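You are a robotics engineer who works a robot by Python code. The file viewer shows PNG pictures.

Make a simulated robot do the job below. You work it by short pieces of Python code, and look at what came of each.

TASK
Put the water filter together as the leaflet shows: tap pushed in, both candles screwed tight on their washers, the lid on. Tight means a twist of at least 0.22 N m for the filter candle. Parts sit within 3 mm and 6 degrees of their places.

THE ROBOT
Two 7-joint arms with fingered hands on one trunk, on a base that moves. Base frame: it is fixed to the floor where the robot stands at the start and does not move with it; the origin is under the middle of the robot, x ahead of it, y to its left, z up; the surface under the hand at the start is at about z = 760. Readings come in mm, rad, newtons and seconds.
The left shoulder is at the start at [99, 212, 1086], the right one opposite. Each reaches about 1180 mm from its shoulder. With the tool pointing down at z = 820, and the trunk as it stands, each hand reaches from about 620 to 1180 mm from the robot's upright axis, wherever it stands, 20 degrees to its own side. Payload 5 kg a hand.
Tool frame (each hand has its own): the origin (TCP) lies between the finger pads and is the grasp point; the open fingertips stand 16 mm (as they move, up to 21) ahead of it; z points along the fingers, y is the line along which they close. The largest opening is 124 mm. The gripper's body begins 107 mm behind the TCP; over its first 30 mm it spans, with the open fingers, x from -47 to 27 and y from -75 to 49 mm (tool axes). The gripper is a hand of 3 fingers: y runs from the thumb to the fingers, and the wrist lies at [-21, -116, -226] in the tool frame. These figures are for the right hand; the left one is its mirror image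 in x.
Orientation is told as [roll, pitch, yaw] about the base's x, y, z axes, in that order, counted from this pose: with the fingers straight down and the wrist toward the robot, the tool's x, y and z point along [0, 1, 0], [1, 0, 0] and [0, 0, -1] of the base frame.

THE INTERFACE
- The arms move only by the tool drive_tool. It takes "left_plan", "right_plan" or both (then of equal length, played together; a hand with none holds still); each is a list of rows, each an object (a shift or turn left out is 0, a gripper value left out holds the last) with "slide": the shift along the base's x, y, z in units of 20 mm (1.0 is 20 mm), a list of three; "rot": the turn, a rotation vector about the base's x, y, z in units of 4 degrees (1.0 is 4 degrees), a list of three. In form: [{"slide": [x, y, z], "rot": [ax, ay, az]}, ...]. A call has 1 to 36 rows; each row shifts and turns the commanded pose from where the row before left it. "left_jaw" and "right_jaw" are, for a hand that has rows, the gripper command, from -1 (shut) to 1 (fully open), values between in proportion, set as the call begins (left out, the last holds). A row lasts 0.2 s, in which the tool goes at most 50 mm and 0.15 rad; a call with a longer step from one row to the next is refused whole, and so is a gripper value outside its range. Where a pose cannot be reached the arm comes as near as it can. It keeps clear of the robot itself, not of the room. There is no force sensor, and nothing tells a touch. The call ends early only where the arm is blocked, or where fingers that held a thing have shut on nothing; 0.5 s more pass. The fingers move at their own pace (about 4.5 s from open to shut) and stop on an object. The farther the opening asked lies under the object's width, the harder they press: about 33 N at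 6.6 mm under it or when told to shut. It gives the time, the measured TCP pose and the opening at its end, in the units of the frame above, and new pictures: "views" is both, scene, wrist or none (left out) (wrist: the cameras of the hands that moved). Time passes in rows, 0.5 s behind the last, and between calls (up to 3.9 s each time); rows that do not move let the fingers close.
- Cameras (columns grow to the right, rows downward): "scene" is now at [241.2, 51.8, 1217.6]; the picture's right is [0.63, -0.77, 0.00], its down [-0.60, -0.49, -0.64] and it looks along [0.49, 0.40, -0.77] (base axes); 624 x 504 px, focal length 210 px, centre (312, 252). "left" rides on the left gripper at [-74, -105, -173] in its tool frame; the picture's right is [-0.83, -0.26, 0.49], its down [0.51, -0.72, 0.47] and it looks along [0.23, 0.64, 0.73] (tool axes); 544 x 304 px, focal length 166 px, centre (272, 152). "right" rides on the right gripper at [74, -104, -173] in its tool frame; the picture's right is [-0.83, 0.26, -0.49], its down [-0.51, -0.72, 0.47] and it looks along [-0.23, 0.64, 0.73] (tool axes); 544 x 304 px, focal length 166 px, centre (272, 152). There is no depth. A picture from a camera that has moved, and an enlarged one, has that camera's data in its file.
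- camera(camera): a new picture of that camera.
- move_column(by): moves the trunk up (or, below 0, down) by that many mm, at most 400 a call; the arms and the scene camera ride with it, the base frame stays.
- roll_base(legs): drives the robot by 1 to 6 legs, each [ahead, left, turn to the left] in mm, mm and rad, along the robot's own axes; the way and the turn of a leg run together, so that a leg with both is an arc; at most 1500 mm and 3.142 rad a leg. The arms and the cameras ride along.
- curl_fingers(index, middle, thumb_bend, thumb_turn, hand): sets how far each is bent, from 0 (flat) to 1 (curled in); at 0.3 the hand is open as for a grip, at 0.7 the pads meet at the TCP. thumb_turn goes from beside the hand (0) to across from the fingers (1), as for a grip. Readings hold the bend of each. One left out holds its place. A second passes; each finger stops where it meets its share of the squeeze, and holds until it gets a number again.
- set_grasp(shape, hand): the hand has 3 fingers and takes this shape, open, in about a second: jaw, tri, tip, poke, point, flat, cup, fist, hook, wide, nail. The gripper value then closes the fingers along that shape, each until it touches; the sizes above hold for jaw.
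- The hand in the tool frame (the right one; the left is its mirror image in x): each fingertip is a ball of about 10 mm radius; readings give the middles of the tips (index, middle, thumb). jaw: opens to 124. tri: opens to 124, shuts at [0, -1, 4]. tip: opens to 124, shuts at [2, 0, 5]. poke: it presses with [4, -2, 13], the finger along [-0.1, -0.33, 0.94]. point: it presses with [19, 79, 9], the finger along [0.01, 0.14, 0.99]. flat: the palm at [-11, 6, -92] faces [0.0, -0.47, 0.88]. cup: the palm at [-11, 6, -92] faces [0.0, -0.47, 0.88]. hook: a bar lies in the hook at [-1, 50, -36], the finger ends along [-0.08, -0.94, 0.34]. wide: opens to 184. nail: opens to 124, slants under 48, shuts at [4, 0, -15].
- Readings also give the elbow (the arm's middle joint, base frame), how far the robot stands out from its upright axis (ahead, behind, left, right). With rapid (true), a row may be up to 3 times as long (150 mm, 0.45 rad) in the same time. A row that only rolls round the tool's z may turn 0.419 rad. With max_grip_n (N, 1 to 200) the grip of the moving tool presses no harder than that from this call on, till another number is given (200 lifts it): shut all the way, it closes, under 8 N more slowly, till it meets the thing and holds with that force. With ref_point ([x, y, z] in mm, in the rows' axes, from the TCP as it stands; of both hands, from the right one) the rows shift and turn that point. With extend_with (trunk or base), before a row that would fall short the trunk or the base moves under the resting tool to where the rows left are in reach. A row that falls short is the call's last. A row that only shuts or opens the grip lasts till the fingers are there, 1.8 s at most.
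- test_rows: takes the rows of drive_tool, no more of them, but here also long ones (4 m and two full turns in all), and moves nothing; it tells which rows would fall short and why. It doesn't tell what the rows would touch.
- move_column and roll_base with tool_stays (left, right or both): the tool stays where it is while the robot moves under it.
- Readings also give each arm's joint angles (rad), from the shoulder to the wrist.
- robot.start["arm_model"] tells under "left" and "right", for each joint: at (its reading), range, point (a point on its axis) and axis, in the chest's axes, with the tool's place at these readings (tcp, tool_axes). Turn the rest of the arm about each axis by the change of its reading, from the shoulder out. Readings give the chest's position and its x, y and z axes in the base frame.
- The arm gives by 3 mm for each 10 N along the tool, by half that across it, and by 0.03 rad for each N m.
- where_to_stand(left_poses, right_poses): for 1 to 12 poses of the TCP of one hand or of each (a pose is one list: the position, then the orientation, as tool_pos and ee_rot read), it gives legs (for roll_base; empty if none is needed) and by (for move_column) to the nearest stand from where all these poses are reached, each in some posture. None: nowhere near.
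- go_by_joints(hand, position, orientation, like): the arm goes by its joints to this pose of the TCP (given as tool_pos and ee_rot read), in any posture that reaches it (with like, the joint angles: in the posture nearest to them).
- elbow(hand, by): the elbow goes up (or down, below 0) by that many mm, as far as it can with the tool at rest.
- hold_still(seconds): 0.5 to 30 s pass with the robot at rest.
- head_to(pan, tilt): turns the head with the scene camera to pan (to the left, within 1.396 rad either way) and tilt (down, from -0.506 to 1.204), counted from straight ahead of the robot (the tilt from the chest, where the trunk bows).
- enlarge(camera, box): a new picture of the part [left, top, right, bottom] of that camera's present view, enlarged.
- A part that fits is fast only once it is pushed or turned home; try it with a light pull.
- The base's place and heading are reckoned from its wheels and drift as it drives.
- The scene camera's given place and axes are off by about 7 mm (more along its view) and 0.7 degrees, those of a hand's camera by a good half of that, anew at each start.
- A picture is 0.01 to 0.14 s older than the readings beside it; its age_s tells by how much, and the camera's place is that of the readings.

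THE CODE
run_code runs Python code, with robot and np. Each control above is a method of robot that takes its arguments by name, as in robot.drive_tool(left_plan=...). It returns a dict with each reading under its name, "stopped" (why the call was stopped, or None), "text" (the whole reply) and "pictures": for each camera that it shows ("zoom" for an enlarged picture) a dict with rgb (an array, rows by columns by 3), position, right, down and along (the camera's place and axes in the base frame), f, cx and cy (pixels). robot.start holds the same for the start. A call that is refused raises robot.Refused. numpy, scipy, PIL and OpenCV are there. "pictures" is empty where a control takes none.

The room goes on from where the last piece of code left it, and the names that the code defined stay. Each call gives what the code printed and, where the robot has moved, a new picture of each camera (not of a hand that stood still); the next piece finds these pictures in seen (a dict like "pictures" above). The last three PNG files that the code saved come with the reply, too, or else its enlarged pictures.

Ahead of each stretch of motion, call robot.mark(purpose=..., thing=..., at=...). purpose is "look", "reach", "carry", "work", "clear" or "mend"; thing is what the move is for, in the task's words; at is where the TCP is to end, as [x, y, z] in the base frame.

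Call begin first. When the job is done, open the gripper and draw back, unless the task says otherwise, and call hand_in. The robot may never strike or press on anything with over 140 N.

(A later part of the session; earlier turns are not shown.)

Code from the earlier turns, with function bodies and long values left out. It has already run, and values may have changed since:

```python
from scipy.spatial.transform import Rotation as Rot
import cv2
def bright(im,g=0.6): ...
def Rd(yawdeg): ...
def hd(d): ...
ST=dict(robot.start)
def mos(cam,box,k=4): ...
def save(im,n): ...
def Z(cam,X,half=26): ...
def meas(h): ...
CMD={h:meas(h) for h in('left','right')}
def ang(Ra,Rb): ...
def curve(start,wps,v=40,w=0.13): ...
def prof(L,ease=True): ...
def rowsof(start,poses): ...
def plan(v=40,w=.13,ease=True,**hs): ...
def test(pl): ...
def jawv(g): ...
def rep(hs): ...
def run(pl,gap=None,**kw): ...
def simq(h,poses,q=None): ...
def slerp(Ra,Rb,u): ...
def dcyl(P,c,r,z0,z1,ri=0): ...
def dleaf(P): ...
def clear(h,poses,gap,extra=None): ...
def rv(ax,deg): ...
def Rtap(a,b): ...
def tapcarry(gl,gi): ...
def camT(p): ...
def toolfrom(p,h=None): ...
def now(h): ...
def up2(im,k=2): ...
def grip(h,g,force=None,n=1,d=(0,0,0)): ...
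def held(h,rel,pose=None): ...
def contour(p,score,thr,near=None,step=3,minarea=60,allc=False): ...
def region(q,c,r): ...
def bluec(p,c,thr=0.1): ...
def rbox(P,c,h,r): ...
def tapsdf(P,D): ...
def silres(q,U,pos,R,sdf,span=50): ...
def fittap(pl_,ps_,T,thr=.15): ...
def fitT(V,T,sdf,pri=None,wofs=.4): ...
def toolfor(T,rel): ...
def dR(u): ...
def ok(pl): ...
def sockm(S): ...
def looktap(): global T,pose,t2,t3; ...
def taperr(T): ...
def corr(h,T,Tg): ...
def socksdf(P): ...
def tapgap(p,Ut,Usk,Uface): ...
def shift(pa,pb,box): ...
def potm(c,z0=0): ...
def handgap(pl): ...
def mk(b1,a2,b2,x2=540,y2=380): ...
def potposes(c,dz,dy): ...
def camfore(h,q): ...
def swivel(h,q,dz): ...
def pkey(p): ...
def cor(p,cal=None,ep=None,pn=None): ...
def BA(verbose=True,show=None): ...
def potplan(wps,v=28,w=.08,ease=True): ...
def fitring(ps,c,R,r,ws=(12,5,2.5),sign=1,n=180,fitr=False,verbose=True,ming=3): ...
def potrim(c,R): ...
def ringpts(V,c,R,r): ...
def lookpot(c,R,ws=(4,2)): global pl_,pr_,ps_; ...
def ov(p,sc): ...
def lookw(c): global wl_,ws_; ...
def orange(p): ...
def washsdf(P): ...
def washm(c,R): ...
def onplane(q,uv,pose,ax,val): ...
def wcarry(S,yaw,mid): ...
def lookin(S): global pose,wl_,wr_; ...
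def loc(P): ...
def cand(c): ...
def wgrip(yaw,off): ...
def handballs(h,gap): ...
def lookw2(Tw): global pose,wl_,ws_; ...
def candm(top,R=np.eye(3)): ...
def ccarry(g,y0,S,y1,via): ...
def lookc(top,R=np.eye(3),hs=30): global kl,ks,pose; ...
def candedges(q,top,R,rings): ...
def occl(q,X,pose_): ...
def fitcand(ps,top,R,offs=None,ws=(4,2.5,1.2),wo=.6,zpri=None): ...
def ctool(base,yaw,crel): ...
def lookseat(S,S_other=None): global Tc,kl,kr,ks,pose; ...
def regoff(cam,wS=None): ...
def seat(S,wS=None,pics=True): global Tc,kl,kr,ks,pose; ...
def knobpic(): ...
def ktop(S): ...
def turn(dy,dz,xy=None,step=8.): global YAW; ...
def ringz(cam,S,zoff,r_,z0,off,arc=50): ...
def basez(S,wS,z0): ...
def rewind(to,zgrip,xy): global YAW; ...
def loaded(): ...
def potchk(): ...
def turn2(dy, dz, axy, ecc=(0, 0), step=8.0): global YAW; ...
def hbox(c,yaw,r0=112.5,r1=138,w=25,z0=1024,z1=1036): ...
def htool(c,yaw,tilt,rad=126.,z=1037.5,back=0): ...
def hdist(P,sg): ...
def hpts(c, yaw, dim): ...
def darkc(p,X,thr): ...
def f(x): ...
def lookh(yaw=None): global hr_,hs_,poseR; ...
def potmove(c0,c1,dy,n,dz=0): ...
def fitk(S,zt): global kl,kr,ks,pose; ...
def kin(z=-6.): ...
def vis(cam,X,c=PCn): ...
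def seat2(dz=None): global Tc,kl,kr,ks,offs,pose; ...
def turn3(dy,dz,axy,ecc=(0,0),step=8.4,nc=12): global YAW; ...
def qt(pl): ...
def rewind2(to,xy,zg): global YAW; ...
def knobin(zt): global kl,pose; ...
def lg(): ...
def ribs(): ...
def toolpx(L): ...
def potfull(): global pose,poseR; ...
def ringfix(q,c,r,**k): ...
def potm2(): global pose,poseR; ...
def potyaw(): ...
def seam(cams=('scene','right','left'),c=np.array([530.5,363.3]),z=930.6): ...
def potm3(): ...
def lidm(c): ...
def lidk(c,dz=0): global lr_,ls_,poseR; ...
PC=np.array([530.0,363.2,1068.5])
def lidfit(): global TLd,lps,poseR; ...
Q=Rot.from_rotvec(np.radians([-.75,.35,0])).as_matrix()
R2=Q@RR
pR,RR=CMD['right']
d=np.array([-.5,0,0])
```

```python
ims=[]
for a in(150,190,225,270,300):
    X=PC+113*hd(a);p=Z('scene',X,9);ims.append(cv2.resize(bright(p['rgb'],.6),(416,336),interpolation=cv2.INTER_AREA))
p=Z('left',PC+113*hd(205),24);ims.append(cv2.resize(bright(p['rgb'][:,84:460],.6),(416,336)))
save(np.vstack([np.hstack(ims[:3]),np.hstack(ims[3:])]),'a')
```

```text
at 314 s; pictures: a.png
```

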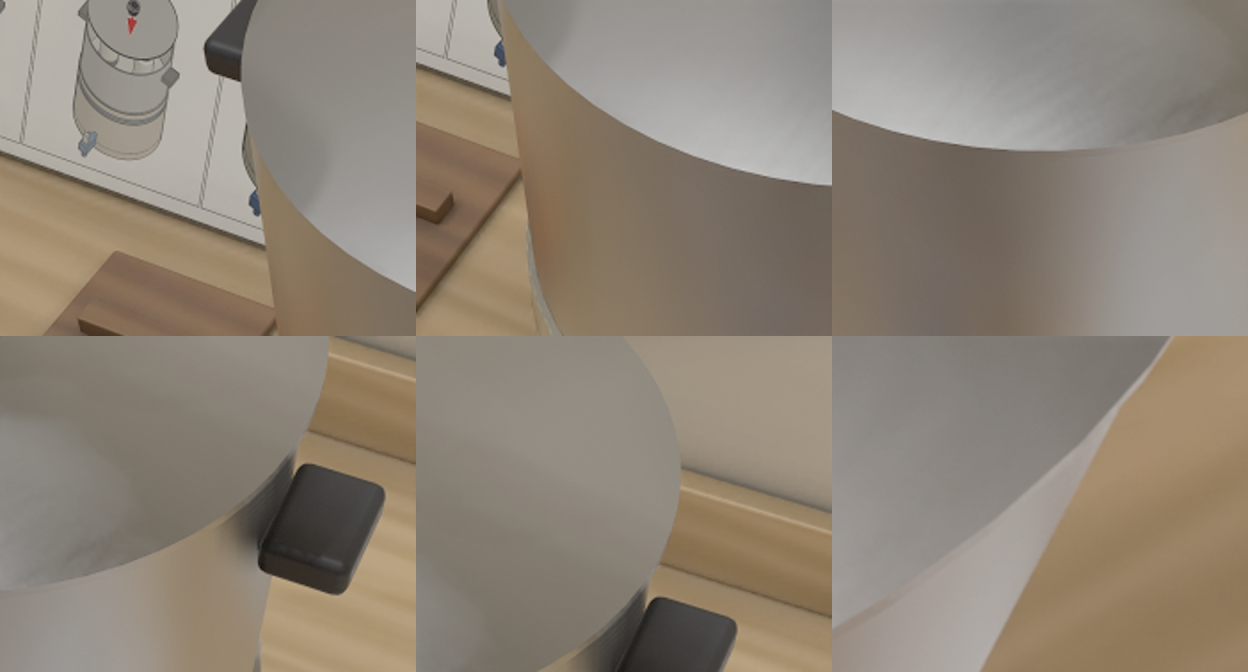

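```python
pR,RR=CMD['right'];PKR=np.array([530,170,1190.])
robot.mark(purpose='clear',thing='lid',at=PKR.tolist())
r=run({'right':[(pR+[0,0,z],RR) for z in(1.5,3,4)]},gap={'right':56})
if ST['right_finger_gap']>38:
    pR,RR=CMD['right'];pl=plan(v=38,right=[(pR+[0,0,28],RR),(pR+[0,-40,65],RR),(PKR,Rd(38))]);tq=qt(pl);print(tq)
    if 'every' in tq: r=run(pl)
now('left');now('right')
c=np.array([531,363,1071.6]);lps=[Z('right',c,150),Z('scene',c,46),Z('left',c,120)];TLd=fitring(lps,c,np.eye(3),114.7,ws=(5,2.5,1.5),sign=0)
print('scene only',ringfix(cor(lps[1]),c,114.7,w=3,sign=0,tol=.5)[:4])
m=mos('scene',[232,150,400,320],5);save(bright(m['rgb'],.75),'b');seam(('scene','right','left'))
```

```text
["right joints allow a turn about the tool's z of: [1.745, -2.443]"]
t 315.5 chest [8.2, -0.1, 1355.6]
right [ 527.6  363.6 1102.9] err [-1.   1.6  3. ] roterr [ 0.34  0.14 -0.02] gap 42.9 tips [[11.7, 31.4, 5.1], [-12.4, 33.1, 4.9], [-0.6, -33.4, 3.0]] 
   q [1.951, -0.026, -1.751, 1.74, 1.098, -1.056, 1.173] elbow [504.4, -163.5, 1414.8]
every row is in reach
["right joints allow a turn about the tool's z of: [2.618, -3.84]"]
t 317.9 chest [8.4, 0.9, 1355.9]
right [ 529.6  169.2 1193.6] err [-0.4 -0.8  3.6] roterr [ 0.1   0.15 -0.07] gap 55.6 tips [[12.5, 37.7, 5.0], [-12.3, 37.8, 5.0], [-0.1, -39.6, 3.1]] 
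   q [2.073, 0.386, -1.686, 2.103, 1.183, -1.14, 1.201] elbow [470.8, -358.4, 1469.6]
left settled [ 399.5  558.5 1152.9] err [-0.5 -1.5  7.9] [-0.13 -0.28  0.44]
right settled [ 530.7  169.6 1195.3] err [ 0.7 -0.4  5.3] [ 0.    0.06 -0.05]
ring [ 530.3  362.9 1071.9] tilt [-0.09 -0.01  0.  ] [141, 165, 127] med 0.15 offs [-0.1 -0.9 -0.2 -0.6  0.   0.7  0.7  0.9 -0.5]
scene only (array([530.5, 362.6]), 107, 114.5, 0.17)
at 318 s; pictures: scene, right, b.png, a.png
```

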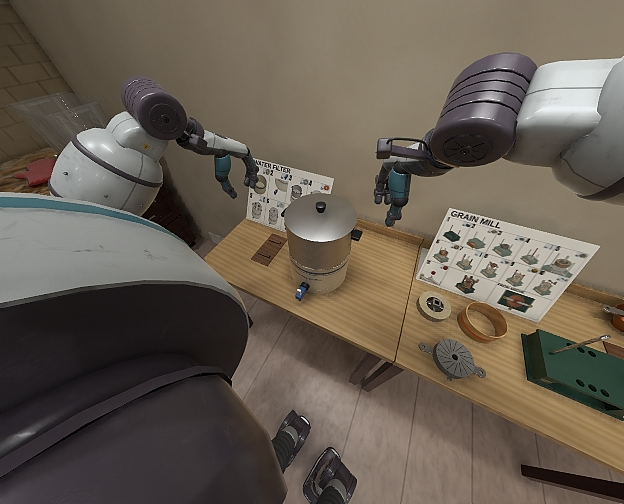

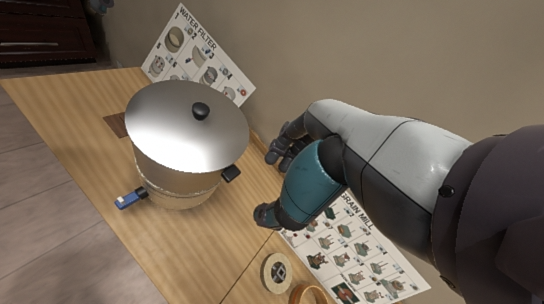

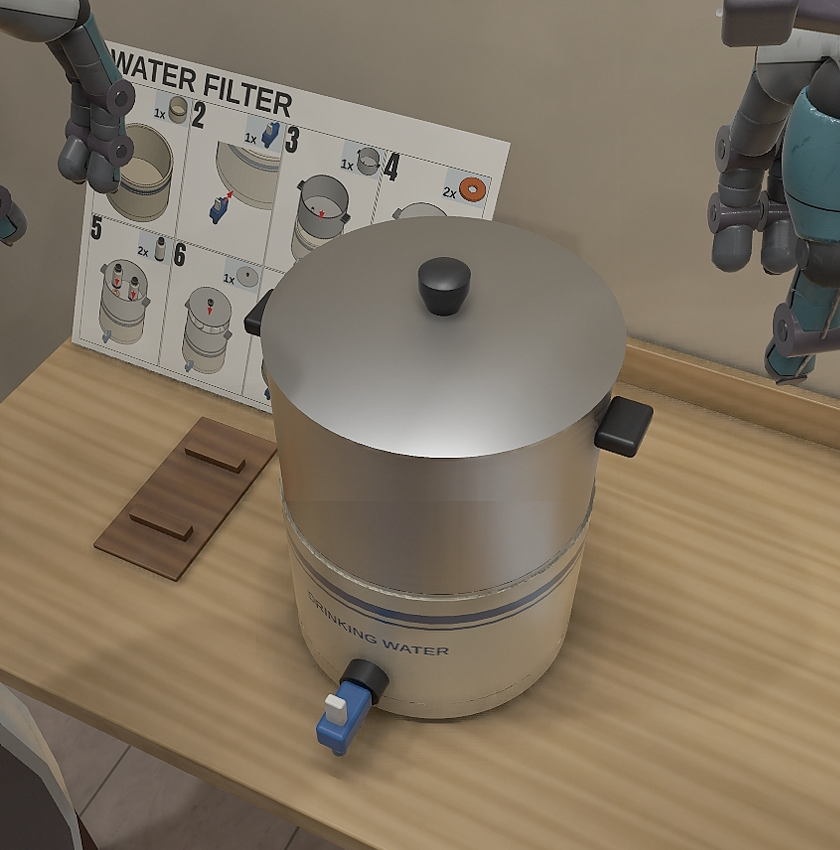

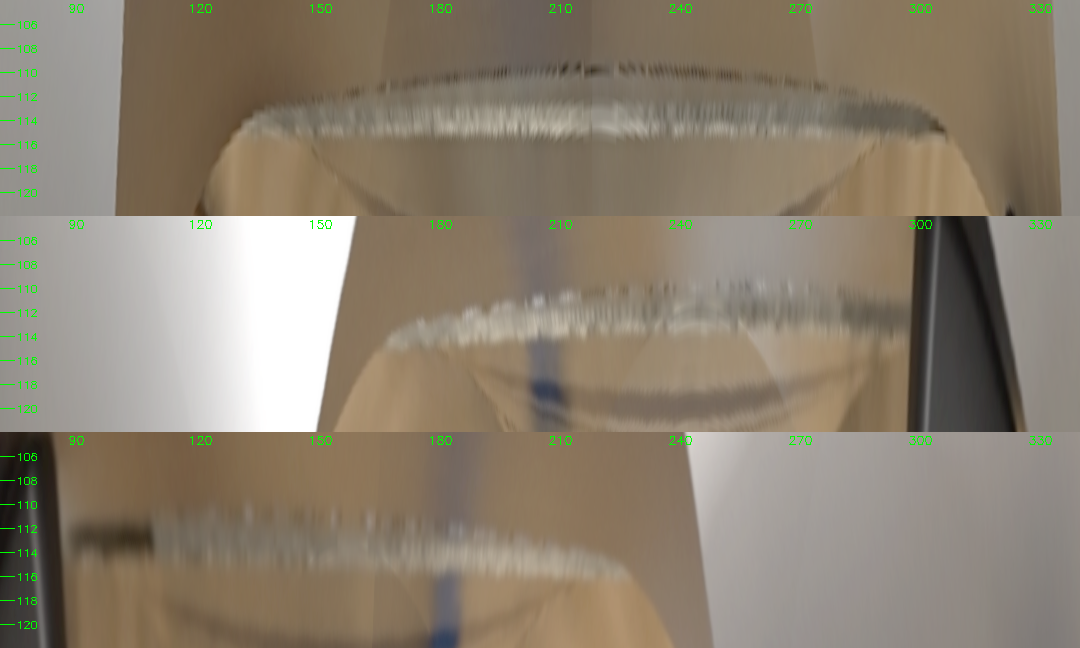

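Request:
hand_in()

```text
Handed in.
```

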